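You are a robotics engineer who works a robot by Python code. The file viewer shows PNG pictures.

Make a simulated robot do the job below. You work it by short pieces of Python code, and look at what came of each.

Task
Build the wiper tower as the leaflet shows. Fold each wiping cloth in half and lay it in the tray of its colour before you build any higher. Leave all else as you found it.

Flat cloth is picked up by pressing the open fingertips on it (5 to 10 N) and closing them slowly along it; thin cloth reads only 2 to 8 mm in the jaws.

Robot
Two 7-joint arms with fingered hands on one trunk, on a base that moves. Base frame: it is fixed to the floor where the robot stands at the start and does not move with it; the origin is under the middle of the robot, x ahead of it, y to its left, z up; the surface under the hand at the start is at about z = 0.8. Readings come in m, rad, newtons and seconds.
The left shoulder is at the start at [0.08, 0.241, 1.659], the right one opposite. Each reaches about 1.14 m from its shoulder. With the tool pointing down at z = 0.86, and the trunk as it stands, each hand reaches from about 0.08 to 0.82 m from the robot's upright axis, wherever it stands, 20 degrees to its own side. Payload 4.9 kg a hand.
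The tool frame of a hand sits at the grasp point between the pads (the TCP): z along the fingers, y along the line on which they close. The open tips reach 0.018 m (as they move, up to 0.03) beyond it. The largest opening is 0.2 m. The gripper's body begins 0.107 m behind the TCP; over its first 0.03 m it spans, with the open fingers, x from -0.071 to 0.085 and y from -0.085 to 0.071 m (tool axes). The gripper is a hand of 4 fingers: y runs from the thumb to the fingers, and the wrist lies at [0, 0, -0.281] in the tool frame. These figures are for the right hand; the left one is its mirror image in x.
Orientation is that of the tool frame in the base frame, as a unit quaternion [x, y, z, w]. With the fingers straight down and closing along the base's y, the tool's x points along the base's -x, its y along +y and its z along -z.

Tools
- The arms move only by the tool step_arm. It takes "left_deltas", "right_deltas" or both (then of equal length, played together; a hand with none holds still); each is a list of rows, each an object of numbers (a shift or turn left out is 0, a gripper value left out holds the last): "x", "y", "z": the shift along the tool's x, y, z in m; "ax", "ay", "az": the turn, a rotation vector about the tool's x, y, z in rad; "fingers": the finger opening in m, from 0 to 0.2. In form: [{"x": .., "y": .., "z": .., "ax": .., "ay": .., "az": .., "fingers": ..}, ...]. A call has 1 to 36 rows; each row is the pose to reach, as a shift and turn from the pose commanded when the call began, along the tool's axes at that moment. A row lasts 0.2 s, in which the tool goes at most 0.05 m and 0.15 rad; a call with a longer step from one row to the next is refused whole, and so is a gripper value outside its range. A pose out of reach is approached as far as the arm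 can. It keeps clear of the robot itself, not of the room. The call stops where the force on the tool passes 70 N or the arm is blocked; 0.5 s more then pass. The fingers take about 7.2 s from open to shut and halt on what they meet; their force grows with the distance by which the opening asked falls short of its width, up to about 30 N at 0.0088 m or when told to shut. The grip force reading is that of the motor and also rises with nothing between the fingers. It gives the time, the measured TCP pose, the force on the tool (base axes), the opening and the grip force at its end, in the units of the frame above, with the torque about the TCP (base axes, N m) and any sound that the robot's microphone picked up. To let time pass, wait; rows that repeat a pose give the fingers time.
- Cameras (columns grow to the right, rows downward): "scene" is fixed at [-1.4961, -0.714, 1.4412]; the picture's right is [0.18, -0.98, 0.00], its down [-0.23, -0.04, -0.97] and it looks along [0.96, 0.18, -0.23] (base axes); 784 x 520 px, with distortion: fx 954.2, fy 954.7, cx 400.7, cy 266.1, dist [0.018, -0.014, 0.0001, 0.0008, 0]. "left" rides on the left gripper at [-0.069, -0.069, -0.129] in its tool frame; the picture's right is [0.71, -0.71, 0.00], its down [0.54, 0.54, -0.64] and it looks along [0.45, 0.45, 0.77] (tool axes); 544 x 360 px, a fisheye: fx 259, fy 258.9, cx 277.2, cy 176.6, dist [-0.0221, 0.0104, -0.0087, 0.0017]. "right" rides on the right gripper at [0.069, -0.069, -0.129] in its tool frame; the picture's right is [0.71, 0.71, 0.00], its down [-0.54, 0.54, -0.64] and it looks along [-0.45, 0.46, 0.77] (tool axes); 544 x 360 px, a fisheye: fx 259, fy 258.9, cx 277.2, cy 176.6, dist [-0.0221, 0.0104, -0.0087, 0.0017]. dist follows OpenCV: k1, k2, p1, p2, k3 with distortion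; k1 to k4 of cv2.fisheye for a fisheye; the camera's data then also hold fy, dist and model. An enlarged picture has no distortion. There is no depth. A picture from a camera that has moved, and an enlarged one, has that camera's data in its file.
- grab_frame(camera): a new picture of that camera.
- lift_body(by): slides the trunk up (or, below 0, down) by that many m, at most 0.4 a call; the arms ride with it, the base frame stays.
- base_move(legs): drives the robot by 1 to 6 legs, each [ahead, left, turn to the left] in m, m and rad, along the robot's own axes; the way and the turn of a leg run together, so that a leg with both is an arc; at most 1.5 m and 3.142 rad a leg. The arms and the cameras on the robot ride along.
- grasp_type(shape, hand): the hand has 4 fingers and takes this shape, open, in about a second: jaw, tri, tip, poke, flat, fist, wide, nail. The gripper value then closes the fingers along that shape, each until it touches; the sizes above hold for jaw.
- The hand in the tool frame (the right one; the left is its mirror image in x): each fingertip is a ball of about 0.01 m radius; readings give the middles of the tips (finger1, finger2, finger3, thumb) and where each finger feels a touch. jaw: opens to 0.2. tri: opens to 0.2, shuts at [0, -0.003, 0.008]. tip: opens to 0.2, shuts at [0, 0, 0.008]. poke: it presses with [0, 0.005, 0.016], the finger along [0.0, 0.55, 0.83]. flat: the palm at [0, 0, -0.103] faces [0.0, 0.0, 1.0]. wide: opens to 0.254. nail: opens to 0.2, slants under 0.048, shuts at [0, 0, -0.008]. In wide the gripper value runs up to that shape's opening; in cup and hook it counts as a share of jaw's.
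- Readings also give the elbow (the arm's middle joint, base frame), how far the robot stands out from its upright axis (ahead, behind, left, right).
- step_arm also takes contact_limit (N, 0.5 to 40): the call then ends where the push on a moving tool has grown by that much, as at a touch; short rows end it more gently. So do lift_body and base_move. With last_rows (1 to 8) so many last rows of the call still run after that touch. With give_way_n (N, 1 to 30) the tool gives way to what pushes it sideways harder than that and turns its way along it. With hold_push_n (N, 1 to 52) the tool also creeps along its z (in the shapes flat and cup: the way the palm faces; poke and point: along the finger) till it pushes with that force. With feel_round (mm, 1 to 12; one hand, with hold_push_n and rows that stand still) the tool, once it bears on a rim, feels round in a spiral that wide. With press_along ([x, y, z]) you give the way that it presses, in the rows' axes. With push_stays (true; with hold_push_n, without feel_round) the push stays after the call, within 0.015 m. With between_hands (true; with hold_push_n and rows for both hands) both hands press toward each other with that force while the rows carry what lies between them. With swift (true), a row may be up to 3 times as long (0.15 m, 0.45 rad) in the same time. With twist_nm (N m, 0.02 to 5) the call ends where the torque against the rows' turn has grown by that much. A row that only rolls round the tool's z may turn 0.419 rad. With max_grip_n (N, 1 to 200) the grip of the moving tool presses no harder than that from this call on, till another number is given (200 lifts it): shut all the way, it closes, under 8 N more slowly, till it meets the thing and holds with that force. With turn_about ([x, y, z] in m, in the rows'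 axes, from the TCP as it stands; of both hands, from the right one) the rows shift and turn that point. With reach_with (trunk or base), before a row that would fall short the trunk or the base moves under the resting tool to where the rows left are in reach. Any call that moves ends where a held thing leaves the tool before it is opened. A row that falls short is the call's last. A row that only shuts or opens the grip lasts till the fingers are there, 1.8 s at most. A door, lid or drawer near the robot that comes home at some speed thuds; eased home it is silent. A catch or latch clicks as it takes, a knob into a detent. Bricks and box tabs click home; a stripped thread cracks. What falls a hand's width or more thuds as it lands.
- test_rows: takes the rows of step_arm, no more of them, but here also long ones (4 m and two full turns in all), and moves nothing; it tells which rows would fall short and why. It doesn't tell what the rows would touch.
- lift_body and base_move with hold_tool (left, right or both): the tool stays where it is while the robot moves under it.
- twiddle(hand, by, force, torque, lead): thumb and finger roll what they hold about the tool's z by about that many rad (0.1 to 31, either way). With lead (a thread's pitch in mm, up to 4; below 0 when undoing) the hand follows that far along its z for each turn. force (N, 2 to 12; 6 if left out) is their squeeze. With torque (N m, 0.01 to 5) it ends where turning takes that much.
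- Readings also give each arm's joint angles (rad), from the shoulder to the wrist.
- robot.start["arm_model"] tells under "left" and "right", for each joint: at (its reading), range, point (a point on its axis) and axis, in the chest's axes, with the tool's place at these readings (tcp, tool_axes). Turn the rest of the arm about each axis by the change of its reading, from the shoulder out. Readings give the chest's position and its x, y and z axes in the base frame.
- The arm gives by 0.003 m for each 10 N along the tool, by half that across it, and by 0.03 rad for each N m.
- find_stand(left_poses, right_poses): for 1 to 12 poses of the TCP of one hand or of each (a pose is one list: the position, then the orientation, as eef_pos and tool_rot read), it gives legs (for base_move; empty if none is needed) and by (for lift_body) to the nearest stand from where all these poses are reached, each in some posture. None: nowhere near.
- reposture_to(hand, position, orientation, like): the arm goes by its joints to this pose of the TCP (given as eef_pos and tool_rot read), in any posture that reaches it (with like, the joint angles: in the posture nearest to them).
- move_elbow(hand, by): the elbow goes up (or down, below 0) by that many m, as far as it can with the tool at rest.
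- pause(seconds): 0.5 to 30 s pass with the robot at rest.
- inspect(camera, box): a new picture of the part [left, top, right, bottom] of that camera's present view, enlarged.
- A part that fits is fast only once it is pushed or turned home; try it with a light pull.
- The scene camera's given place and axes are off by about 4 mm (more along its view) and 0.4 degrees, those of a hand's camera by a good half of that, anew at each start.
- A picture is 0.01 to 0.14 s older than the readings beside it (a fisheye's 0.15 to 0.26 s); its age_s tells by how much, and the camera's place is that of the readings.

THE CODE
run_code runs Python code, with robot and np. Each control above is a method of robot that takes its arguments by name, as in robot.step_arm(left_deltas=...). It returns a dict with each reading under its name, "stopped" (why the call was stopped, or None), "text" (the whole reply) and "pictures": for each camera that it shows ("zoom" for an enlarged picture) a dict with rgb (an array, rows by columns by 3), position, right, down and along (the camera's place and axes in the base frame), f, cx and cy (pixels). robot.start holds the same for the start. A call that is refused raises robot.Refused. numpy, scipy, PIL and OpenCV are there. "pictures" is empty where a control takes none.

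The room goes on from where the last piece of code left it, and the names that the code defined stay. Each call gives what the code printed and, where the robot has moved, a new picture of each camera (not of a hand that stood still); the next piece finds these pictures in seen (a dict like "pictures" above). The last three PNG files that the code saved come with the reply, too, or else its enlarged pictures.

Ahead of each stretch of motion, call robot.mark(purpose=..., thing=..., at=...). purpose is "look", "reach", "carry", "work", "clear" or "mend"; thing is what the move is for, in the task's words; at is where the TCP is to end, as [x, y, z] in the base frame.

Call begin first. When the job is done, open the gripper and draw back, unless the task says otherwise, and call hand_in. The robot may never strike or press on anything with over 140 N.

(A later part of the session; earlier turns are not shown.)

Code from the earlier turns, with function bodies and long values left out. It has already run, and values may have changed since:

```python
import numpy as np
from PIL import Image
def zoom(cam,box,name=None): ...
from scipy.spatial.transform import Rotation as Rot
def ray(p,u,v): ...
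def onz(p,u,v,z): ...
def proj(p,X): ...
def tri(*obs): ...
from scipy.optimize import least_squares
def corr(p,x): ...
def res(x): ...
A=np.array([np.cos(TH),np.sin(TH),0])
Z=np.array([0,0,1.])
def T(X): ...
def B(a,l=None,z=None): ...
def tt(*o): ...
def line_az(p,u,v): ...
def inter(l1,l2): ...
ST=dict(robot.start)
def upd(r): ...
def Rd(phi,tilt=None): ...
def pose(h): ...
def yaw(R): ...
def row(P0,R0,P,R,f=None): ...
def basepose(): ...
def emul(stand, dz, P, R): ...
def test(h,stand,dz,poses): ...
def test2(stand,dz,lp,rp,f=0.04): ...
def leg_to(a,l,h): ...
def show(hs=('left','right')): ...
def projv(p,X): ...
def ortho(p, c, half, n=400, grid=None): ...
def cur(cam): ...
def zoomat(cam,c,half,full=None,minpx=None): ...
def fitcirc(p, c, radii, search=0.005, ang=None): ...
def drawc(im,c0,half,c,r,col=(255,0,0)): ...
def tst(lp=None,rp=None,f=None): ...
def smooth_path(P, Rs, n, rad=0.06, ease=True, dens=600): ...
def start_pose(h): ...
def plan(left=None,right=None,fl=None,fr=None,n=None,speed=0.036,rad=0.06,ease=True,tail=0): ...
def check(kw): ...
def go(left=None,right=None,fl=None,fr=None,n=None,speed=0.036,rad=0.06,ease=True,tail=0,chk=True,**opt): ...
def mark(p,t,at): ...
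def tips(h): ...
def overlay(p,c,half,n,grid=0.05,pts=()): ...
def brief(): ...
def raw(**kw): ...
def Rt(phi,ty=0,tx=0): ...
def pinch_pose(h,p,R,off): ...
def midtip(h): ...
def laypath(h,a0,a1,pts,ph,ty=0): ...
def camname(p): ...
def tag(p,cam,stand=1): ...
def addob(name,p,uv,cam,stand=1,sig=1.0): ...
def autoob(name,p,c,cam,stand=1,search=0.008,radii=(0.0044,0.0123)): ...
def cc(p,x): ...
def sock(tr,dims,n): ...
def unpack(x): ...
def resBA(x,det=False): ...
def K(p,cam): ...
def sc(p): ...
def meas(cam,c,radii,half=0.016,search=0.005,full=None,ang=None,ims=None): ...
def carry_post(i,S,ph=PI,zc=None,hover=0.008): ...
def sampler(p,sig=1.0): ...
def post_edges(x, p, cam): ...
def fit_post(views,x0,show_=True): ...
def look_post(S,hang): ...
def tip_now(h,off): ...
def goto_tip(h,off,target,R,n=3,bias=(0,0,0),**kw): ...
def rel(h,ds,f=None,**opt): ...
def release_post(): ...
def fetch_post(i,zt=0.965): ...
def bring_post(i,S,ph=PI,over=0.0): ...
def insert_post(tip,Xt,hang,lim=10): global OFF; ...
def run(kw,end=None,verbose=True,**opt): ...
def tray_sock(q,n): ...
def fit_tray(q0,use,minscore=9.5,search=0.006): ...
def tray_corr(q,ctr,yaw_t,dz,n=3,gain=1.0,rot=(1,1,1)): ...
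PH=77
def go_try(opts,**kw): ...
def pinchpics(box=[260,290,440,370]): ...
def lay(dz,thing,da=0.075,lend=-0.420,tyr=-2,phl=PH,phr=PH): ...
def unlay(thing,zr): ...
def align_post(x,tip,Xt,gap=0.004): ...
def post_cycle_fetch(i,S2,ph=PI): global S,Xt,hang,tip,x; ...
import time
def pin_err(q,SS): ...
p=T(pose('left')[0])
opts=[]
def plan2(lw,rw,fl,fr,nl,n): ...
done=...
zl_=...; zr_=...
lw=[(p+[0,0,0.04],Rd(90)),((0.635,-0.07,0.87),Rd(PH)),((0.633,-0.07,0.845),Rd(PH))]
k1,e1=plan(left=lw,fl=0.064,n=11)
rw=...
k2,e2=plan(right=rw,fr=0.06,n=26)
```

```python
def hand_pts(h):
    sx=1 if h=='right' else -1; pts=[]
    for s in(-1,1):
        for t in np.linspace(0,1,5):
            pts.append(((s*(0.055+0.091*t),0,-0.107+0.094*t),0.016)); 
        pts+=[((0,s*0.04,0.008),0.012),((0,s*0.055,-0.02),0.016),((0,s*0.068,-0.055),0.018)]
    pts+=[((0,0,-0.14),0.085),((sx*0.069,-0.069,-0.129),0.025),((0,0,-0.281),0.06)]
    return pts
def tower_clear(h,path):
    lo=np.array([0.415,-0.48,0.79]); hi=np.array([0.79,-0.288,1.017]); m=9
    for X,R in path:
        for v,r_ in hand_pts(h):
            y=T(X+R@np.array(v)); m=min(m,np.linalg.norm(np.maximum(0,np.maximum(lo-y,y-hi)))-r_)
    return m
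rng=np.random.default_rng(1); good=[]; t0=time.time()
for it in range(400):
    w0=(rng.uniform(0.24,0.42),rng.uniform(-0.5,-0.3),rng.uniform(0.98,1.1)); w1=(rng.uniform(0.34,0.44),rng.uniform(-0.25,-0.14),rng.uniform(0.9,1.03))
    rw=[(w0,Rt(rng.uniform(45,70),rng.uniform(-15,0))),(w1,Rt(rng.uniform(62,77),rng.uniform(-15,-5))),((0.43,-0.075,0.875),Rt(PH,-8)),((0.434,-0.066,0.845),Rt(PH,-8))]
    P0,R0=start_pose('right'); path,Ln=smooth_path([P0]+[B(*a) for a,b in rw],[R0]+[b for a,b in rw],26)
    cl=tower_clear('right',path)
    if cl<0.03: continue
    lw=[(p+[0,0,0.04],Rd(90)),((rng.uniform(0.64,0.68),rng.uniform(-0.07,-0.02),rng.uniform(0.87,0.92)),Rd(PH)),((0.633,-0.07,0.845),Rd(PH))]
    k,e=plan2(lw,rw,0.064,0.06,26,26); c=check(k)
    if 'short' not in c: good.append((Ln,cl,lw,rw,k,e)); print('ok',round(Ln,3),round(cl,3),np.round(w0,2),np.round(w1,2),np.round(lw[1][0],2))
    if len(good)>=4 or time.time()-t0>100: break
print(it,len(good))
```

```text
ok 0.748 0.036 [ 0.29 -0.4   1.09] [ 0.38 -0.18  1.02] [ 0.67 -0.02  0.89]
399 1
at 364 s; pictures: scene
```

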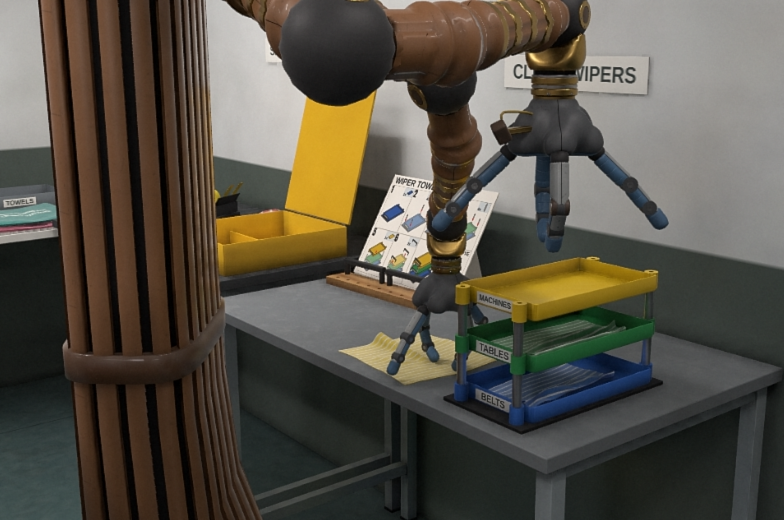

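```python
def plan_from(h,P0,R0,w,n,f,shift):
    # rows as they would be after the trunk has moved by 'shift' (hands ride along)
    path,Ln=smooth_path([P0+shift*Z]+[B(*a) for a,b in w],[R0]+[b for a,b in w],n)
    return [row(P0+shift*Z,R0,X,R,f) for X,R in path],path
Pl0,Rl0=start_pose('left'); Pr0,Rr0=start_pose('right')
for dz in (0.04,0.06,0.08):
    cnt=0;tot=0
    for w0,w1 in [((0.32,-0.36,1.11),(0.385,-0.16,1.0)),((0.30,-0.38,1.10),(0.38,-0.18,1.0)),((0.34,-0.36,1.12),(0.39,-0.17,0.99)),((0.29,-0.40,1.09),(0.38,-0.18,1.02))]:
        lw=[((0.655,-0.05,0.89),Rd(PH)),((0.633,-0.07,0.845),Rd(PH))]
        rw=[(w0,Rd(62)),(w1,Rt(72,-8)),((0.43,-0.075,0.875),Rt(PH,-8)),((0.434,-0.066,0.845),Rt(PH,-8))]
        lr,lp_=plan_from('left',Pl0,Rl0,lw,22,0.06,dz); rr,rp_=plan_from('right',Pr0,Rr0,rw,22,0.06,dz)
        ext=[(0,-0.068,0.815,0),(0,-0.068,0.95,0),(0.3,-0.1,1.12,0),(1,-0.25,1.135,0),(1,-0.3,1.115,3),(1,-0.35,1.065,10),(1,-0.42,1.02,20)]
        for fa,l,z,tl in ext:
            Q=Rot.from_rotvec(np.radians(tl)*A).as_matrix()
            lr.append(row(Pl0+dz*Z,Rl0,B(0.633+0.072*fa,l,z),Q@Rd(PH))); rr.append(row(Pr0+dz*Z,Rr0,B(0.432+0.072*fa,l,z+0.005),Q@Rt(PH,-3)))
        print(dz,w0,round(tower_clear('right',rp_),3),check(dict(left_deltas=lr,right_deltas=rr))[:170])
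```

```text
0.04 (0.32, -0.36, 1.11) 0.03 right hand would fall short: row 17 (row 17: the arm would meet the other arm; short by 0.035 m and 0.017 rad; another posture of the arm reaches the last pose; with reac
0.04 (0.3, -0.38, 1.1) 0.021 right hand would fall short: row 18 (row 18: the arm would meet the other arm; short by 0.037 m and 0.017 rad; another posture of the arm reaches the last pose; with reac
0.04 (0.34, -0.36, 1.12) 0.024 right hand would fall short: row 18 (row 18: the arm would meet the other arm; short by 0.036 m and 0.017 rad; another posture of the arm reaches the last pose; with reac
0.04 (0.29, -0.4, 1.09) 0.033 right hand would fall short: row 17, 18 (row 17: the arm would meet the other arm; short by 0.03 m and 0.017 rad; another posture of the arm reaches the last pose; with r
0.06 (0.32, -0.36, 1.11) 0.03 left hand would fall short: row 19, 20 (row 19: the arm would meet the other arm; short by 0.008 m and 0.0 rad; another posture of the arm reaches the last pose; with rea
0.06 (0.3, -0.38, 1.1) 0.021 right hand would fall short: row 18, 19 (row 18: the arm would meet the other arm; short by 0.036 m and 0.017 rad; another posture of the arm reaches the last pose; with 
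0.06 (0.34, -0.36, 1.12) 0.025 right hand would fall short: row 18, 19 (row 18: the arm would meet the other arm; short by 0.036 m and 0.017 rad; another posture of the arm reaches the last pose; with 
0.06 (0.29, -0.4, 1.09) 0.033 right hand would fall short: row 18, 19 (row 18: the arm would meet the other arm; short by 0.038 m and 0.017 rad; another posture of the arm reaches the last pose; with 
0.08 (0.32, -0.36, 1.11) 0.03 right hand would fall short: row 18 (row 18: the arm would meet the other arm; short by 0.041 m and 0.017 rad; another posture of the arm reaches the last pose; with reac
0.08 (0.3, -0.38, 1.1) 0.021 right hand would fall short: row 18, 19 (row 18: the arm would meet the other arm; short by 0.038 m and 0.017 rad; another posture of the arm reaches the last pose; with 
0.08 (0.34, -0.36, 1.12) 0.026 right hand would fall short: row 18 (row 18: the arm would meet the other arm; short by 0.038 m and 0.017 rad; another posture of the arm reaches the last pose; with reac
0.08 (0.29, -0.4, 1.09) 0.032 right hand would fall short: row 18, 19 (row 18: the arm would meet the other arm; short by 0.041 m and 0.017 rad; another posture of the arm reaches the last pose; with
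at 364 s; pictures: scene
```

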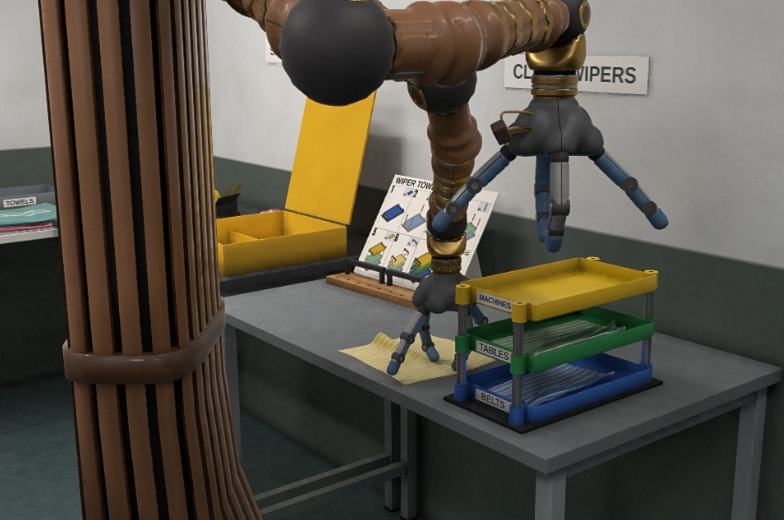

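```python
best=None
for dz in (0.0,0.06):
  for zl,al in ((0.95,0.66),(0.98,0.66),(1.0,0.68),(0.93,0.69)):
    for w0,w1 in [((0.32,-0.36,1.115),(0.385,-0.15,1.01)),((0.29,-0.40,1.10),(0.38,-0.17,1.025))]:
        lw=[((0.55,-0.13,0.88+dz),Rd(88)),((al,-0.055,zl),Rd(PH)),((0.633,-0.07,0.845),Rd(PH))]
        rw=[(w0,Rd(62)),(w1,Rt(72,-8)),((0.43,-0.075,0.885),Rt(PH,-8)),((0.434,-0.066,0.845),Rt(PH,-8))]
        lr,lp_=plan_from('left',Pl0,Rl0,lw,26,0.06,dz); rr,rp_=plan_from('right',Pr0,Rr0,rw,26,0.06,dz)
        for fa,l,z,tl in ext:
            Q=Rot.from_rotvec(np.radians(tl)*A).as_matrix()
            lr.append(row(Pl0+dz*Z,Rl0,B(0.633+0.072*fa,l,z),Q@Rd(PH))); rr.append(row(Pr0+dz*Z,Rr0,B(0.432+0.072*fa,l,z+0.005),Q@Rt(PH,-3)))
        c=check(dict(left_deltas=lr,right_deltas=rr))
        print(dz,zl,al,w0,round(tower_clear('right',rp_),3),round(tower_clear('left',lp_),3),c[:130])
```

```text
0.0 0.95 0.66 (0.32, -0.36, 1.115) 0.041 0.046 right hand would fall short: row 19 (row 19: the arm would meet the other arm; short by 0.029 m and 0.017 rad; another posture of 
0.0 0.95 0.66 (0.29, -0.4, 1.1) 0.04 0.046 right hand would fall short: row 19 (row 19: the arm would meet the other arm; short by 0.03 m and 0.017 rad; another posture of t
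0.0 0.98 0.66 (0.32, -0.36, 1.115) 0.041 0.047 left hand would fall short: row 20 (row 20: the arm would meet the other arm; short by 0.009 m and 0.0 rad; another posture of the
0.0 0.98 0.66 (0.29, -0.4, 1.1) 0.04 0.047 left hand would fall short: row 20 (row 20: the arm would meet the other arm; short by 0.009 m and 0.0 rad; another posture of the
0.0 1.0 0.68 (0.32, -0.36, 1.115) 0.041 0.047 left hand would fall short: row 20 (row 20: the arm would meet the other arm; short by 0.01 m and 0.0 rad; another posture of the 
0.0 1.0 0.68 (0.29, -0.4, 1.1) 0.04 0.047 every row is in reach
0.0 0.93 0.69 (0.32, -0.36, 1.115) 0.041 0.046 right hand would fall short: row 19 (row 19: the arm would meet the other arm; short by 0.03 m and 0.017 rad; another posture of t
0.0 0.93 0.69 (0.29, -0.4, 1.1) 0.04 0.046 right hand would fall short: row 19 (row 19: the arm would meet the other arm; short by 0.031 m and 0.017 rad; another posture of 
0.06 0.95 0.66 (0.32, -0.36, 1.115) 0.042 0.046 left hand would fall short: row 21 (row 21: the arm would meet the other arm; short by 0.007 m and 0.0 rad; another posture of the
0.06 0.95 0.66 (0.29, -0.4, 1.1) 0.04 0.046 left hand would fall short: row 22, 23 (row 22: the arm would meet the other arm; short by 0.016 m and 0.0 rad; another posture of
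0.06 0.98 0.66 (0.32, -0.36, 1.115) 0.042 0.046 left hand would fall short: row 20, 21 (row 20: the arm would meet the other arm; short by 0.014 m and 0.0 rad; another posture of
0.06 0.98 0.66 (0.29, -0.4, 1.1) 0.04 0.046 every row is in reach
0.06 1.0 0.68 (0.32, -0.36, 1.115) 0.042 0.047 every row is in reach
0.06 1.0 0.68 (0.29, -0.4, 1.1) 0.04 0.047 every row is in reach
0.06 0.93 0.69 (0.32, -0.36, 1.115) 0.042 0.046 left hand would fall short: row 21, 22 (row 21: the arm would meet the other arm; short by 0.01 m and 0.0 rad; another posture of 
0.06 0.93 0.69 (0.29, -0.4, 1.1) 0.04 0.046 left hand would fall short: row 22 (row 22: the arm would meet the other arm; short by 0.008 m and 0.0 rad; another posture of the
at 364 s; pictures: scene
```

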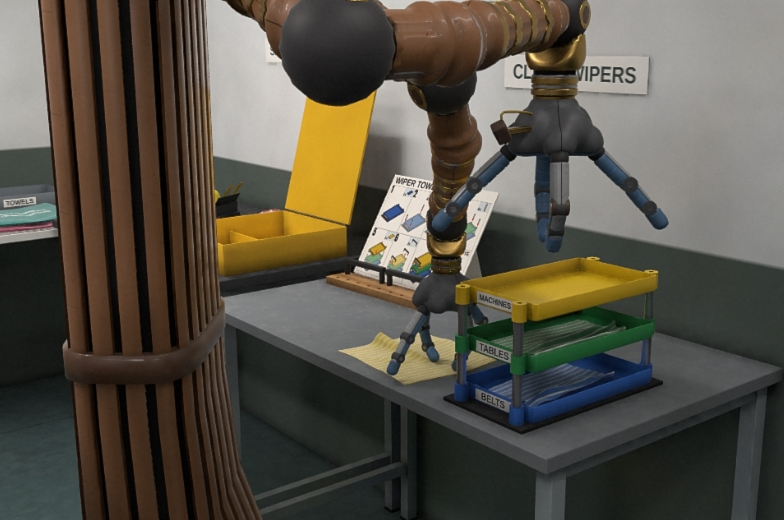

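```python
opts=[]
for zl,al in((1.0,0.68),(1.0,0.69),(0.99,0.70)):
    opts.append(dict(left=[((0.54,-0.14,0.88),Rd(88)),((al,-0.055,zl),Rd(PH)),((0.633,-0.07,0.845),Rd(PH))],right=[((0.29,-0.40,1.10),Rd(62)),((0.38,-0.17,1.025),Rt(72,-8)),((0.43,-0.075,0.885),Rt(PH,-8)),((0.434,-0.066,0.845),Rt(PH,-8))],fl=0.064,fr=0.062,n=26))
r=go_try(opts)
if r is not None:
    time.sleep(0.5)
    zl_=zoom('left',[150,0,430,270]); zr_=zoom('right',[130,10,430,280])
    Image.fromarray(np.hstack([overlay(K(zl_,'left'),(0.6,-0.07,0.80),0.14,540,0.05,tips('left')),overlay(K(zr_,'right'),(0.46,-0.07,0.80),0.14,540,0.05,tips('right'))])).save('a.png')
```

```text
option 0
stops so far: 1
stopped in row 20 (left hand): the arm was blocked (arm near the other arm); the commanded pose is now the measured one
t 371.5 stopped: stopped in row 20 (left hand): the arm was blocked (arm near the other arm); the commanded pose is now the measured one base [  0.061  -0.101 -39.491]
left [ 0.6666 -0.0583  0.9614] yaw 77.3 z [ 0.0005 -0.0019 -1.    ] F [ 0.1  0.1 -0.3] Tq [-0.13 -0.08  0.04] gap 0.0655 grip 0.0
right [ 0.3746 -0.1787  1.0184] yaw 71.9 z [ 0.1239 -0.0481 -0.9911] F [-0.2 -0.1  1. ] Tq [ 0.03 -0.11 -0.06] gap 0.0631 grip 0.0
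at 372 s; pictures: scene, right, left, a.png
```

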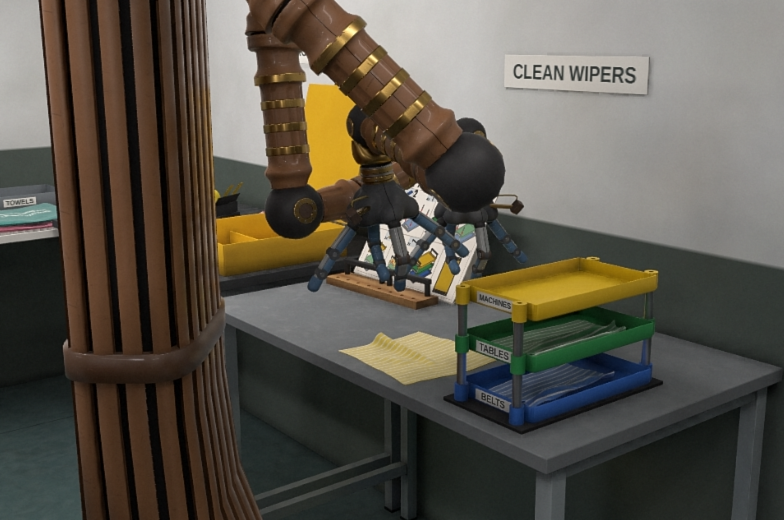

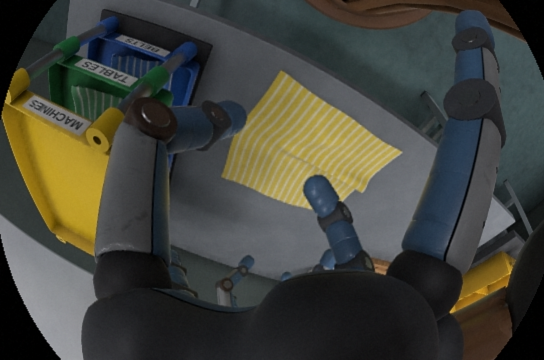

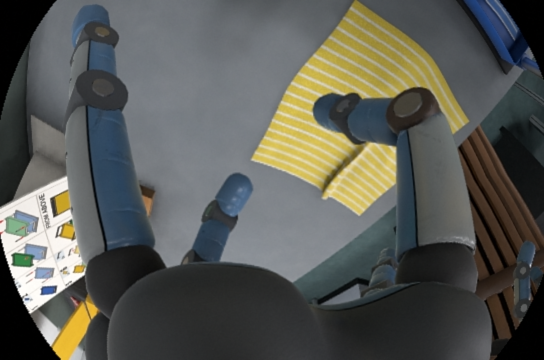

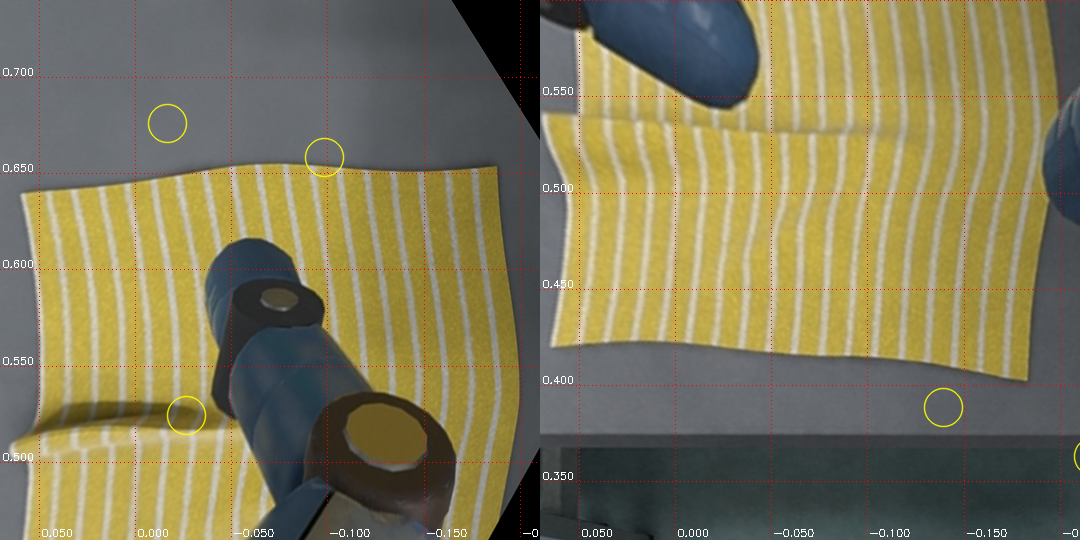

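```python
print('elbows',T(ST['left_elbow']),T(ST['right_elbow']),ST['left_joint angles'],ST['right_joint angles'])
Pl0,Rl0=start_pose('left'); Pr0,Rr0=start_pose('right')
for lw in ([((0.633,-0.068,0.845),Rd(PH))],[((0.66,-0.06,0.89),Rd(PH)),((0.633,-0.068,0.845),Rd(PH))]):
  for rw in ([((0.434,-0.064,0.845),Rt(PH,-8))],[((0.39,-0.14,0.90),Rt(PH,-8)),((0.434,-0.064,0.845),Rt(PH,-8))],[((0.41,-0.09,0.96),Rt(PH,-8)),((0.434,-0.064,0.845),Rt(PH,-8))]):
    lr,lp_=plan_from('left',Pl0,Rl0,lw,12,0.06,0); rr,rp_=plan_from('right',Pr0,Rr0,rw,12,0.06,0)
    for fa,l,z,tl in [(0,-0.068,0.815,0),(0,-0.068,0.88,0),(0,-0.068,0.95,0),(0.1,-0.07,1.02,0),(0.2,-0.08,1.08,0),(0.3,-0.1,1.12,0),(0.6,-0.17,1.135,0),(1,-0.25,1.135,0),(1,-0.3,1.115,3),(1,-0.35,1.065,10),(1,-0.39,1.035,17),(1,-0.42,1.02,20)]:
        Q=Rot.from_rotvec(np.radians(tl)*A).as_matrix()
        lr.append(row(Pl0,Rl0,B(0.633+0.072*fa,l,z),Q@Rd(PH))); rr.append(row(Pr0,Rr0,B(0.432+0.072*fa,l,z+0.005),Q@Rt(PH,-3)))
    print(len(lw),np.round(rw[0][0],2),round(tower_clear('right',rp_),3),check(dict(left_deltas=lr,right_deltas=rr))[:330])
```

```text
elbows [ 0.2651 -0.0196  1.132 ] [ 0.2064 -0.555   1.265 ] [-1.691, 0.159, 2.251, 2.046, -0.127, -1.937, 1.426] [0.176, 0.826, -1.901, 2.119, 0.644, -1.737, 0.044]
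1 [ 0.43 -0.06  0.84] 0.058 every row is in reach
1 [ 0.39 -0.14  0.9 ] 0.057 every row is in reach
1 [ 0.41 -0.09  0.96] 0.06 left hand would fall short: row 3, 4 (row 3: the arm would meet the other arm; short by 0.011 m and 0.0 rad; another posture of the arm reaches the last pose; with reach_with the robot looks for a place from which the rows are in reach)
right hand would fall short: row 3 (row 3: the arm would meet the other arm; short by 0.02 m 
2 [ 0.43 -0.06  0.84] 0.058 left hand would fall short: row 6, 7 (row 6: the arm would meet the other arm; short by 0.013 m and 0.0 rad; another posture of the arm reaches the last pose; with reach_with the robot looks for a place from which the rows are in reach)
right hand would fall short: row 7 (row 7: the arm would meet the other arm; short by 0.014 m
2 [ 0.39 -0.14  0.9 ] 0.057 left hand would fall short: row 8 (row 8: the arm would meet the other arm; short by 0.008 m and 0.0 rad; another posture of the arm reaches the last pose; with reach_with the robot looks for a place from which the rows are in reach)
right hand would fall short: row 7 (row 7: the arm would meet the other arm; short by 0.012 m an
2 [ 0.41 -0.09  0.96] 0.06 left hand would fall short: row 4 (row 4: the arm would meet the other arm; short by 0.008 m and 0.0 rad; another posture of the arm reaches the last pose; with reach_with the robot looks for a place from which the rows are in reach)
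right hand would fall short: row 3 (row 3: the arm would meet the other arm; short by 0.019 m an
at 372 s; pictures: scene
```

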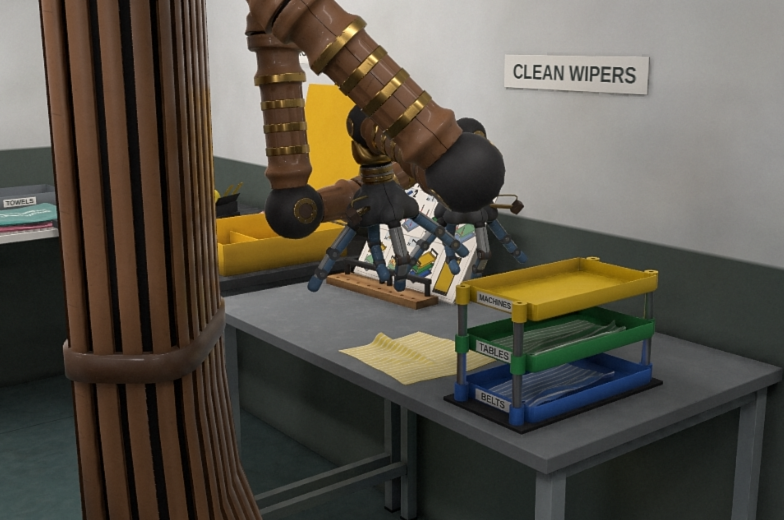

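```python
AM=robot.start['arm_model']
def fk(h,qj):
    m=AM[h]; Rm=np.eye(3); t=np.zeros(3); pts=[]
    for i in range(7):
        p_=np.array(m['point'][i]); ax=np.array(m['axis'][i]); pts.append(Rm@p_+t)
        Q=Rot.from_rotvec(ax/np.linalg.norm(ax)*(qj[i]-m['at'][i])).as_matrix()
        t=t+Rm@(p_-Q@p_); Rm=Rm@Q
    C=np.array(ST['chest position']); CA=np.array(ST['chest axes']).T
    return C+CA@(Rm@np.array(m['tcp'])+t),CA@Rm@np.array(m['tool_axes']).T,[T(C+CA@p_) for p_ in pts]
ql=np.array(ST['left_joint angles']); qr=np.array(ST['right_joint angles'])
P,R,pts=fk('left',ql); print(T(P),yaw(R),np.round(pts,3))
def ik(h,P,R,q0,el=None):
    lo,hi=np.array(AM[h]['range']).T
    def res(q_):
        p_,r_,pts=fk(h,q_); out=np.r_[(p_-P)*100,Rot.from_matrix(r_.T@R).as_rotvec()*30,(q_-q0)*0.02]
        if el is not None: out=np.r_[out,(pts[3][1]-el)*3]
        return out
    s=least_squares(res,np.clip(q0,lo+1e-3,hi-1e-3),bounds=(lo,hi)); return s.x,np.abs(s.fun[:6]).max()
for tgt in [(0.6666,-0.0583,0.9614),(0.64,-0.066,0.88),(0.633,-0.068,0.82),(0.633,-0.068,0.95),(0.65,-0.1,1.12),(0.705,-0.25,1.135),(0.705,-0.42,1.02)]:
  for el in (0.1,0.2,0.3):
    qq,e=ik('left',B(*tgt),Rd(PH),ql,el); print(tgt,el,qq.round(2),round(e,3),fk('left',qq)[2][3].round(2))
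```

```text
[ 0.6663 -0.0545  0.962 ] 77.31471870140999 [[ 0.279  0.038  1.688]
 [ 0.279  0.038  1.577]
 [ 0.263  0.023  1.445]
 [ 0.267 -0.017  1.132]
 [ 0.404 -0.033  1.141]
 [ 0.665 -0.052  1.243]
 [ 0.666 -0.053  1.173]]
(0.6666, -0.0583, 0.9614) 0.1 [-1.87  0.13  2.38  2.04 -0.1  -1.94  1.48] 0.006 [ 0.27 -0.    1.13]
(0.6666, -0.0583, 0.9614) 0.2 [-1.87  0.13  2.38  2.04 -0.1  -1.94  1.48] 0.012 [ 0.27 -0.    1.13]
(0.6666, -0.0583, 0.9614) 0.3 [-1.87  0.13  2.38  2.04 -0.09 -1.94  1.48] 0.017 [ 0.27 -0.    1.13]
(0.64, -0.066, 0.88) 0.1 [-1.87  0.24  2.44  1.92 -0.16 -1.73  1.42] 0.007 [ 0.23 -0.03  1.14]
(0.64, -0.066, 0.88) 0.2 [-1.87  0.24  2.44  1.92 -0.16 -1.73  1.42] 0.012 [ 0.23 -0.03  1.14]
(0.64, -0.066, 0.88) 0.3 [-1.87  0.24  2.44  1.92 -0.16 -1.73  1.42] 0.018 [ 0.23 -0.03  1.14]
(0.633, -0.068, 0.82) 0.1 [-1.87  0.26  2.47  1.79 -0.17 -1.58  1.42] 0.007 [ 0.22 -0.03  1.14]
(0.633, -0.068, 0.82) 0.2 [-1.87  0.26  2.47  1.79 -0.16 -1.58  1.42] 0.012 [ 0.22 -0.03  1.14]
(0.633, -0.068, 0.82) 0.3 [-1.87  0.26  2.46  1.79 -0.16 -1.58  1.42] 0.017 [ 0.22 -0.03  1.14]
(0.633, -0.068, 0.95) 0.1 [-1.87  0.23  2.4   2.08 -0.17 -1.9   1.43] 0.007 [ 0.23 -0.03  1.14]
(0.633, -0.068, 0.95) 0.2 [-1.87  0.23  2.4   2.08 -0.17 -1.9   1.43] 0.013 [ 0.23 -0.03  1.14]
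(0.633, -0.068, 0.95) 0.3 [-1.87  0.23  2.4   2.08 -0.17 -1.9   1.43] 0.019 [ 0.23 -0.03  1.14]
(0.65, -0.1, 1.12) 0.1 [-0.94  0.76  1.67  2.28 -0.86 -2.01  0.81] 0.031 [ 0.3  -0.27  1.25]
(0.65, -0.1, 1.12) 0.2 [-0.94  0.76  1.67  2.28 -0.86 -2.01  0.81] 0.039 [ 0.3  -0.27  1.25]
(0.65, -0.1, 1.12) 0.3 [-0.94  0.76  1.67  2.28 -0.86 -2.01  0.81] 0.047 [ 0.3  -0.27  1.25]
(0.705, -0.25, 1.135) 0.1 [-1.87 -0.9   1.57  2.1   0.96 -1.79  2.75] 2.799 [0.59 0.2  1.3 ]
(0.705, -0.25, 1.135) 0.2 [-1.87 -0.9   1.57  2.1   0.96 -1.79  2.75] 2.798 [0.59 0.2  1.3 ]
(0.705, -0.25, 1.135) 0.3 [-1.87 -0.9   1.57  2.1   0.96 -1.79  2.75] 2.798 [0.59 0.2  1.3 ]
(0.705, -0.42, 1.02) 0.1 [ 0.67  0.99 -1.56  1.51  0.99 -1.55  2.87] 0.009 [ 0.65 -0.01  1.33]
(0.705, -0.42, 1.02) 0.2 [ 0.67  0.99 -1.56  1.51  0.99 -1.55  2.87] 0.017 [ 0.65 -0.01  1.33]
(0.705, -0.42, 1.02) 0.3 [ 0.68  1.   -1.56  1.51  0.99 -1.55  2.87] 0.025 [ 0.65 -0.01  1.33]
at 372 s; pictures: none, as the robot has not moved
```

```python
seed=np.array([1.2,0.5,-1.1,2.0,0.6,-1.7,2.2])
for tgt in [(0.655,-0.055,0.93),(0.633,-0.068,0.82),(0.633,-0.068,0.95),(0.65,-0.1,1.12),(0.705,-0.25,1.135),(0.705,-0.42,1.02)]:
  for el in ((0.2,0.3) if tgt[1]>-0.2 else (0.05,0.15)):
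    qq,e=ik('left',B(*tgt),Rd(PH),seed,el); print(tgt,el,qq.round(2),round(e,3),fk('left',qq)[2][3].round(2))
for el in (0.12,0.18,0.25):
    qq,e=ik('left',B(0.655,-0.055,0.94),Rd(PH),seed,el)
    print(el,qq.round(2))
    for t in np.linspace(0,1,7):
        P,R,pts=fk('left',ql+(qq-ql)*t); print('   ',T(P).round(3),round(yaw(R)),T(R[:,2]).round(2),pts[3].round(2))
```

```text
(0.655, -0.055, 0.93) 0.2 [-0.98 -0.43  1.09  2.    0.38 -1.78  2.05] 0.0 [0.33 0.2  1.16]
(0.655, -0.055, 0.93) 0.3 [-1.33 -0.8   1.07  2.    0.68 -1.55  2.44] 0.0 [0.44 0.3  1.25]
(0.633, -0.068, 0.82) 0.2 [-0.95 -0.43  0.92  1.79  0.34 -1.52  2.09] 0.0 [0.32 0.2  1.16]
(0.633, -0.068, 0.82) 0.3 [-1.51 -0.88  0.88  1.79  0.68 -1.22  2.61] 0.001 [0.5  0.28 1.27]
(0.633, -0.068, 0.95) 0.2 [ 1.87  0.74 -2.08  2.08  0.63 -1.65  2.44] 0.012 [0.42 0.29 1.23]
(0.633, -0.068, 0.95) 0.3 [ 1.82  0.8  -2.09  2.08  0.67 -1.6   2.5 ] 0.0 [0.44 0.3  1.25]
(0.65, -0.1, 1.12) 0.2 [ 1.61  0.76 -1.67  2.28  0.86 -2.01  2.59] 0.004 [0.5  0.26 1.25]
(0.65, -0.1, 1.12) 0.3 [ 1.55  1.03 -1.79  2.28  1.03 -1.77  2.77] 0.0 [0.56 0.3  1.34]
(0.705, -0.25, 1.135) 0.05 [ 1.07  0.78 -1.36  1.99  0.86 -2.01  2.7 ] 0.005 [0.59 0.12 1.27]
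(0.705, -0.25, 1.135) 0.15 [ 1.1   0.98 -1.53  1.99  1.03 -1.84  2.83] 0.0 [0.64 0.15 1.33]
(0.705, -0.42, 1.02) 0.05 [ 0.67  0.99 -1.56  1.51  0.99 -1.55  2.87] 0.005 [ 0.65 -0.01  1.33]
(0.705, -0.42, 1.02) 0.15 [ 0.67  1.   -1.56  1.51  0.99 -1.54  2.87] 0.013 [ 0.65 -0.01  1.33]
0.12 [-0.61 -0.23  0.9   2.02  0.18 -1.88  1.81]
    [ 0.666 -0.055  0.962] 77 [ 0.   -0.01 -1.  ] [ 0.27 -0.02  1.13]
    [ 0.701 -0.068  0.984] 77 [ 0.07 -0.03 -1.  ] [ 0.29 -0.    1.13]
    [ 0.723 -0.073  0.997] 77 [ 0.11 -0.03 -0.99] [0.31 0.02 1.13]
    [ 0.73  -0.071  0.999] 77 [ 0.12 -0.03 -0.99] [0.32 0.04 1.13]
    [ 0.721 -0.066  0.989] 77 [ 0.11 -0.02 -0.99] [0.32 0.07 1.13]
    [ 0.697 -0.06   0.968] 77 [ 0.07 -0.01 -1.  ] [0.31 0.1  1.13]
    [ 0.655 -0.055  0.94 ] 77 [-0.  0. -1.] [0.29 0.12 1.14]
0.18 [-0.92 -0.37  1.08  2.02  0.33 -1.83  1.99]
    [ 0.666 -0.055  0.962] 77 [ 0.   -0.01 -1.  ] [ 0.27 -0.02  1.13]
    [ 0.708 -0.072  0.987] 77 [ 0.08 -0.03 -1.  ] [0.3  0.   1.13]
    [ 0.732 -0.082  1.003] 77 [ 0.13 -0.05 -0.99] [0.32 0.03 1.13]
    [ 0.739 -0.085  1.006] 76 [ 0.15 -0.05 -0.99] [0.34 0.07 1.13]
    [ 0.729 -0.082  0.995] 76 [ 0.13 -0.04 -0.99] [0.34 0.1  1.14]
    [ 0.702 -0.071  0.972] 76 [ 0.08 -0.02 -1.  ] [0.34 0.14 1.14]
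    [ 0.655 -0.055  0.94 ] 77 [-0.  0. -1.] [0.32 0.18 1.15]
0.25 [-1.15 -0.58  1.12  2.02  0.52 -1.72  2.22]
    [ 0.666 -0.055  0.962] 77 [ 0.   -0.01 -1.  ] [ 0.27 -0.02  1.13]
    [ 0.72  -0.079  0.995] 77 [ 0.12 -0.04 -0.99] [0.31 0.02 1.13]
    [ 0.75  -0.097  1.016] 76 [ 0.18 -0.07 -0.98] [0.34 0.06 1.13]
    [ 0.758 -0.108  1.02 ] 75 [ 0.2  -0.08 -0.98] [0.36 0.1  1.14]
    [ 0.744 -0.106  1.007] 74 [ 0.18 -0.07 -0.98] [0.38 0.15 1.15]
    [ 0.71  -0.089  0.978] 75 [ 0.11 -0.05 -0.99] [0.38 0.2  1.17]
    [ 0.655 -0.055  0.94 ] 77 [-0.  0. -1.] [0.37 0.25 1.19]
at 372 s; pictures: none, as the robot has not moved
```

```python
r=go_try([dict(left=[((0.633,-0.068,0.845),Rd(PH))],right=[((0.434,-0.064,0.845),Rt(PH,-8))],fl=0.06,fr=0.06,n=n_) for n_ in (12,13,14,11)])
print('elbows',T(ST['left_elbow']),T(ST['right_elbow']),ST['left_joint angles'],ST['right_joint angles'])
if r is not None:
    time.sleep(0.5)
    zl_=zoom('left',[150,0,430,270]); zr_=zoom('right',[130,10,430,280])
    Image.fromarray(np.hstack([overlay(K(zl_,'left'),(0.6,-0.07,0.80),0.14,540,0.05,tips('left')),overlay(K(zr_,'right'),(0.46,-0.07,0.80),0.14,540,0.05,tips('right'))])).save('a.png')
```

```text
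option 0
stops so far: 2
stopped in row 6 (left hand): the arm was blocked (arm near the other arm); the commanded pose is now the measured one
t 373.6 stopped: stopped in row 6 (left hand): the arm was blocked (arm near the other arm); the commanded pose is now the measured one base [  0.061  -0.101 -39.491]
left [ 0.6575 -0.0607  0.9287] yaw 77.3 z [ 0.0005 -0.0019 -1.    ] F [-1.2  0.7  0.1] Tq [-0.27 -0.31  0.14] gap 0.0619 grip 0.1
right [ 0.3926 -0.147   0.969 ] yaw 73.4 z [ 0.1272 -0.05   -0.9906] F [ 0.2  0.1 -0.6] Tq [-0.09 -0.03 -0.05] gap 0.06 grip 0.1
elbows [ 0.2489 -0.0177  1.132 ] [ 0.2164 -0.5224  1.251 ] [-1.85, 0.185, 2.407, 2.002, -0.126, -1.857, 1.436] [0.082, 0.782, -1.892, 1.965, 0.595, -1.653, 0.009]
at 374 s; pictures: scene, right, left, a.png
```

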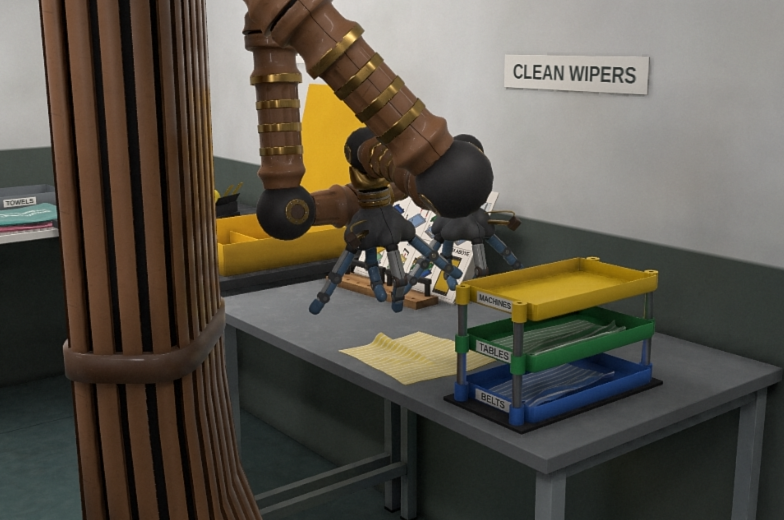

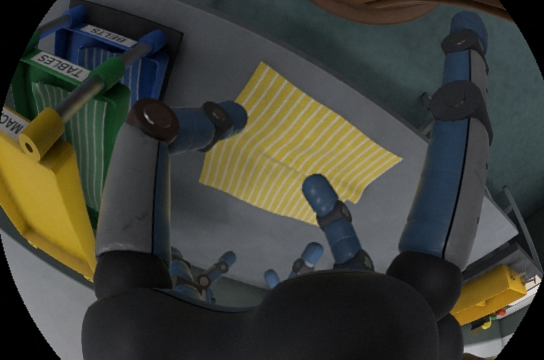

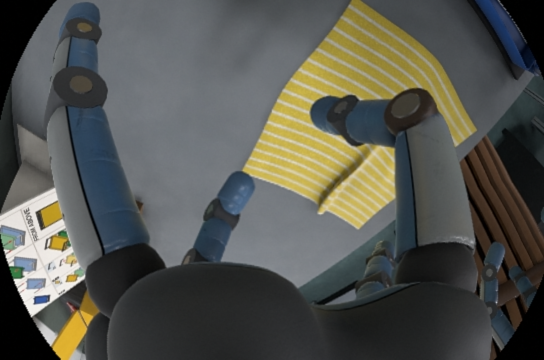

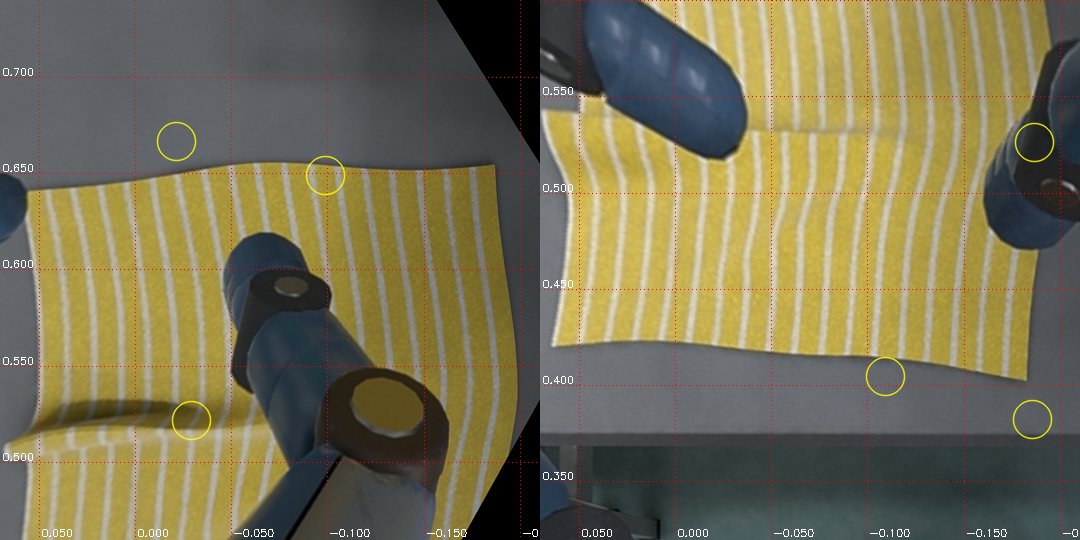

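```python
def segd(a,b,c,d):
    t=np.linspace(0,1,25)[:,None]; X=a+(b-a)*t; Y=c+(d-c)*t
    return np.linalg.norm(X[:,None]-Y[None],axis=-1).min()
def armsep(ql_,qr_):
    Pl,Rl,pl_=fk('left',ql_); Pr,Rr,pr_=fk('right',qr_)
    sl=[(pl_[1],pl_[3]),(pl_[3],pl_[5]),(pl_[5],T(Pl-0.12*Rl[:,2]))]; sr=[(pr_[1],pr_[3]),(pr_[3],pr_[5]),(pr_[5],T(Pr-0.12*Rr[:,2]))]
    return min(segd(*a,*b) for a in sl for b in sr),pl_[3],pr_[3]
ql=np.array(ST['left_joint angles']); qr=np.array(ST['right_joint angles'])
print('now',armsep(ql,qr))
print('blue',armsep(np.array([-0.812,0.974,2.279,1.754,-0.77,-1.127,0.635]),np.array([-0.157,0.312,-1.306,1.449,0.3,-1.534,-0.553])))
keep=list(ST['chest position'])
for dz in (0.12,0.16):
    ST['chest position']=[keep[0],keep[1],keep[2]+dz]
    qr2,e=ik('right',B(0.434,-0.064,0.845),Rt(PH,-8),np.array([-0.157,0.312,-1.306,1.449,0.3,-1.534,-0.553])); print('dz',dz,'right',qr2.round(2),round(e,3))
    for zl in (0.93+dz,0.95,0.845):
        q_=ql.copy(); out=[]
        for el in (-0.02,-0.08,-0.14,-0.2,-0.26):
            q_,e=ik('left',B(0.64,-0.065,zl),Rd(PH),q_,el); s,le,re=armsep(q_,qr2); out.append('%.2f:%.3f(z%.2f)'%(le[1],s,le[2]))
        print('  zl',zl,out)
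ST['chest position']=keep
```

```text
now (np.float64(0.10612105353879574), array([ 0.2508, -0.0148,  1.1315]), array([ 0.2184, -0.5192,  1.2515]))
blue (np.float64(0.14728836178465463), array([ 0.3343, -0.3137,  1.3037]), array([ 0.119 , -0.3748,  1.1556]))
dz 0.12 right [-0.41  0.36 -1.3   1.15  0.23 -1.21 -0.41] 0.0
  zl 1.05 ['-0.02:0.142(z1.25)', '-0.08:0.125(z1.27)', '-0.14:0.108(z1.29)', '-0.20:0.101(z1.32)', '-0.26:0.137(z1.36)']
  zl 0.95 ['-0.03:0.116(z1.26)', '-0.08:0.107(z1.27)', '-0.14:0.101(z1.29)', '-0.20:0.102(z1.32)', '-0.26:0.149(z1.36)']
  zl 0.845 ['-0.02:0.079(z1.25)', '-0.08:0.078(z1.26)', '-0.14:0.085(z1.28)', '-0.20:0.113(z1.32)', '-0.26:0.190(z1.37)']
dz 0.16 right [-0.52  0.4  -1.27  0.99  0.27 -1.08 -0.38] 0.0
  zl 1.09 ['-0.02:0.163(z1.29)', '-0.08:0.139(z1.31)', '-0.14:0.113(z1.33)', '-0.20:0.102(z1.36)', '-0.26:0.132(z1.40)']
  zl 0.95 ['-0.02:0.132(z1.29)', '-0.08:0.119(z1.31)', '-0.14:0.107(z1.33)', '-0.20:0.106(z1.36)', '-0.26:0.159(z1.40)']
  zl 0.845 ['-0.02:0.101(z1.29)', '-0.08:0.097(z1.30)', '-0.14:0.102(z1.32)', '-0.20:0.133(z1.36)', '-0.25:0.219(z1.44)']
at 374 s; pictures: none, as the robot has not moved
```

```python
qb=np.array([-0.157,0.312,-1.306,1.449,0.3,-1.534,-0.553])
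def ik_z(h,P,R,q0,ez):
    lo,hi=np.array(AM[h]['range']).T
    def res(q_):
        p_,r_,pts=fk(h,q_); return np.r_[(p_-P)*100,Rot.from_matrix(r_.T@R).as_rotvec()*30,(q_-q0)*0.02,(pts[3][2]-ez)*5]
    s=least_squares(res,np.clip(q0,lo+1e-3,hi-1e-3),bounds=(lo,hi)); return s.x,np.abs(s.fun[:6]).max()
for rt in [(0.434,-0.064,0.845),(0.40,-0.16,0.85)]:
    qr2,e=ik('right',B(*rt),Rt(PH,-8),qb); print('right',rt,fk('right',qr2)[2][3].round(2))
    for lt,ph in [((0.70,0.05,1.0),90),((0.70,0.15,1.0),95),((0.70,0.25,1.0),105),((0.76,0.05,1.05),90)]:
        q_=ql.copy(); out=[]
        for t in np.linspace(0.2,1,5): q_,e=ik('left',B(np.array([0.6575,-0.06,0.93])*(1-t)+np.array(lt)*t),Rd(77+(ph-77)*t),q_)
        z0=fk('left',q_)[2][3][2]
        for ez in (z0,1.19,1.23,1.27,1.31,1.35,1.39):
            if ez<z0: continue
            q_,e=ik_z('left',B(*lt),Rd(ph),q_,ez); s,le,re=armsep(q_,qr2); out.append('%s %.3f'%(le.round(2),s))
        print(' ',lt,out)
        out=[]
        for t in np.linspace(0.2,1,5):
            q_,e=ik_z('left',B(np.array([0.633,-0.068,0.845])*t+np.array(lt)*(1-t)),Rd(ph+(77-ph)*t),q_,1.39-0.06*t); s,le,re=armsep(q_,qr2); out.append('%s %.3f'%(le.round(2),s))
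        print('     back',out)
```

```text
right (0.434, -0.064, 0.845) [ 0.12 -0.36  1.16]
  (0.7, 0.05, 1.0) ['[ 0.33 -0.07  1.14] 0.040', '[ 0.36 -0.17  1.19] 0.079', '[ 0.39 -0.22  1.23] 0.146', '[ 0.42 -0.26  1.27] 0.205', '[ 0.45 -0.28  1.31] 0.251', '[ 0.48 -0.29  1.35] 0.280', '[ 0.51 -0.3   1.39] 0.304']
     back ['[ 0.48 -0.31  1.38] 0.279', '[ 0.45 -0.32  1.37] 0.254', '[ 0.43 -0.32  1.35] 0.231', '[ 0.4  -0.32  1.34] 0.211', '[ 0.38 -0.32  1.33] 0.194']
  (0.7, 0.15, 1.0) ['[0.31 0.15 1.14] 0.211', '[0.31 0.26 1.19] 0.301', '[0.33 0.32 1.23] 0.340', '[0.34 0.36 1.27] 0.365', '[0.36 0.39 1.31] 0.365', '[0.39 0.41 1.35] 0.365', '[0.4  0.42 1.38] 0.365']
     back ['[0.43 0.41 1.37] 0.327', '[0.46 0.39 1.37] 0.292', '[0.5  0.36 1.35] 0.260', '[0.53 0.33 1.34] 0.234', '[0.56 0.29 1.33] 0.215']
  (0.7, 0.25, 1.0) ['[0.32 0.15 1.14] 0.216', '[0.3  0.27 1.19] 0.328', '[0.29 0.32 1.23] 0.376', '[0.3  0.37 1.27] 0.408', '[0.31 0.4  1.31] 0.429', '[0.33 0.42 1.35] 0.429', '[0.34 0.44 1.38] 0.429']
     back ['[0.37 0.43 1.37] 0.374', '[0.41 0.41 1.37] 0.322', '[0.46 0.38 1.35] 0.275', '[0.51 0.34 1.34] 0.238', '[0.56 0.29 1.33] 0.215']
  (0.76, 0.05, 1.05) ['[0.41 0.22 1.19] 0.274', '[0.41 0.23 1.19] 0.277', '[0.43 0.28 1.23] 0.328', '[0.45 0.32 1.27] 0.363', '[0.47 0.35 1.31] 0.382', '[0.49 0.36 1.35] 0.382', '[0.51 0.37 1.38] 0.382']
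     back ['[0.51 0.37 1.38] 0.346', '[0.52 0.35 1.37] 0.312', '[0.53 0.34 1.35] 0.277', '[0.55 0.31 1.34] 0.245', '[0.56 0.29 1.33] 0.215']
right (0.4, -0.16, 0.85) [ 0.1  -0.47  1.17]
  (0.7, 0.05, 1.0) ['[ 0.33 -0.07  1.14] 0.093', '[ 0.36 -0.17  1.19] 0.062', '[ 0.39 -0.22  1.23] 0.120', '[ 0.42 -0.26  1.27] 0.178', '[ 0.45 -0.28  1.31] 0.231', '[ 0.48 -0.29  1.35] 0.273', '[ 0.51 -0.3   1.39] 0.309']
     back ['[ 0.48 -0.31  1.38] 0.283', '[ 0.45 -0.32  1.37] 0.257', '[ 0.43 -0.32  1.35] 0.230', '[ 0.4  -0.32  1.34] 0.204', '[ 0.38 -0.32  1.33] 0.180']
  (0.7, 0.15, 1.0) ['[0.31 0.15 1.14] 0.301', '[0.31 0.26 1.19] 0.395', '[0.33 0.32 1.23] 0.434', '[0.34 0.36 1.27] 0.451', '[0.36 0.39 1.31] 0.451', '[0.39 0.41 1.35] 0.451', '[0.4  0.42 1.38] 0.451']
     back ['[0.43 0.41 1.37] 0.410', '[0.46 0.39 1.37] 0.370', '[0.5  0.36 1.35] 0.331', '[0.53 0.33 1.34] 0.295', '[0.56 0.29 1.33] 0.264']
  (0.7, 0.25, 1.0) ['[0.32 0.15 1.14] 0.297', '[0.3  0.27 1.19] 0.398', '[0.29 0.32 1.23] 0.438', '[0.3  0.37 1.27] 0.463', '[0.31 0.4  1.31] 0.479', '[0.33 0.42 1.35] 0.482', '[0.34 0.44 1.38] 0.482']
     back ['[0.37 0.43 1.37] 0.464', '[0.41 0.41 1.37] 0.408', '[0.46 0.38 1.35] 0.354', '[0.51 0.34 1.34] 0.305', '[0.56 0.29 1.33] 0.264']
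  (0.76, 0.05, 1.05) ['[0.41 0.22 1.19] 0.364', '[0.41 0.23 1.19] 0.366', '[0.43 0.28 1.23] 0.413', '[0.45 0.32 1.27] 0.443', '[0.47 0.35 1.31] 0.448', '[0.49 0.36 1.35] 0.448', '[0.51 0.37 1.38] 0.448']
     back ['[0.51 0.37 1.38] 0.410', '[0.52 0.35 1.37] 0.373', '[0.53 0.34 1.35] 0.336', '[0.55 0.31 1.34] 0.299', '[0.56 0.29 1.33] 0.264']
at 374 s; pictures: none, as the robot has not moved
```

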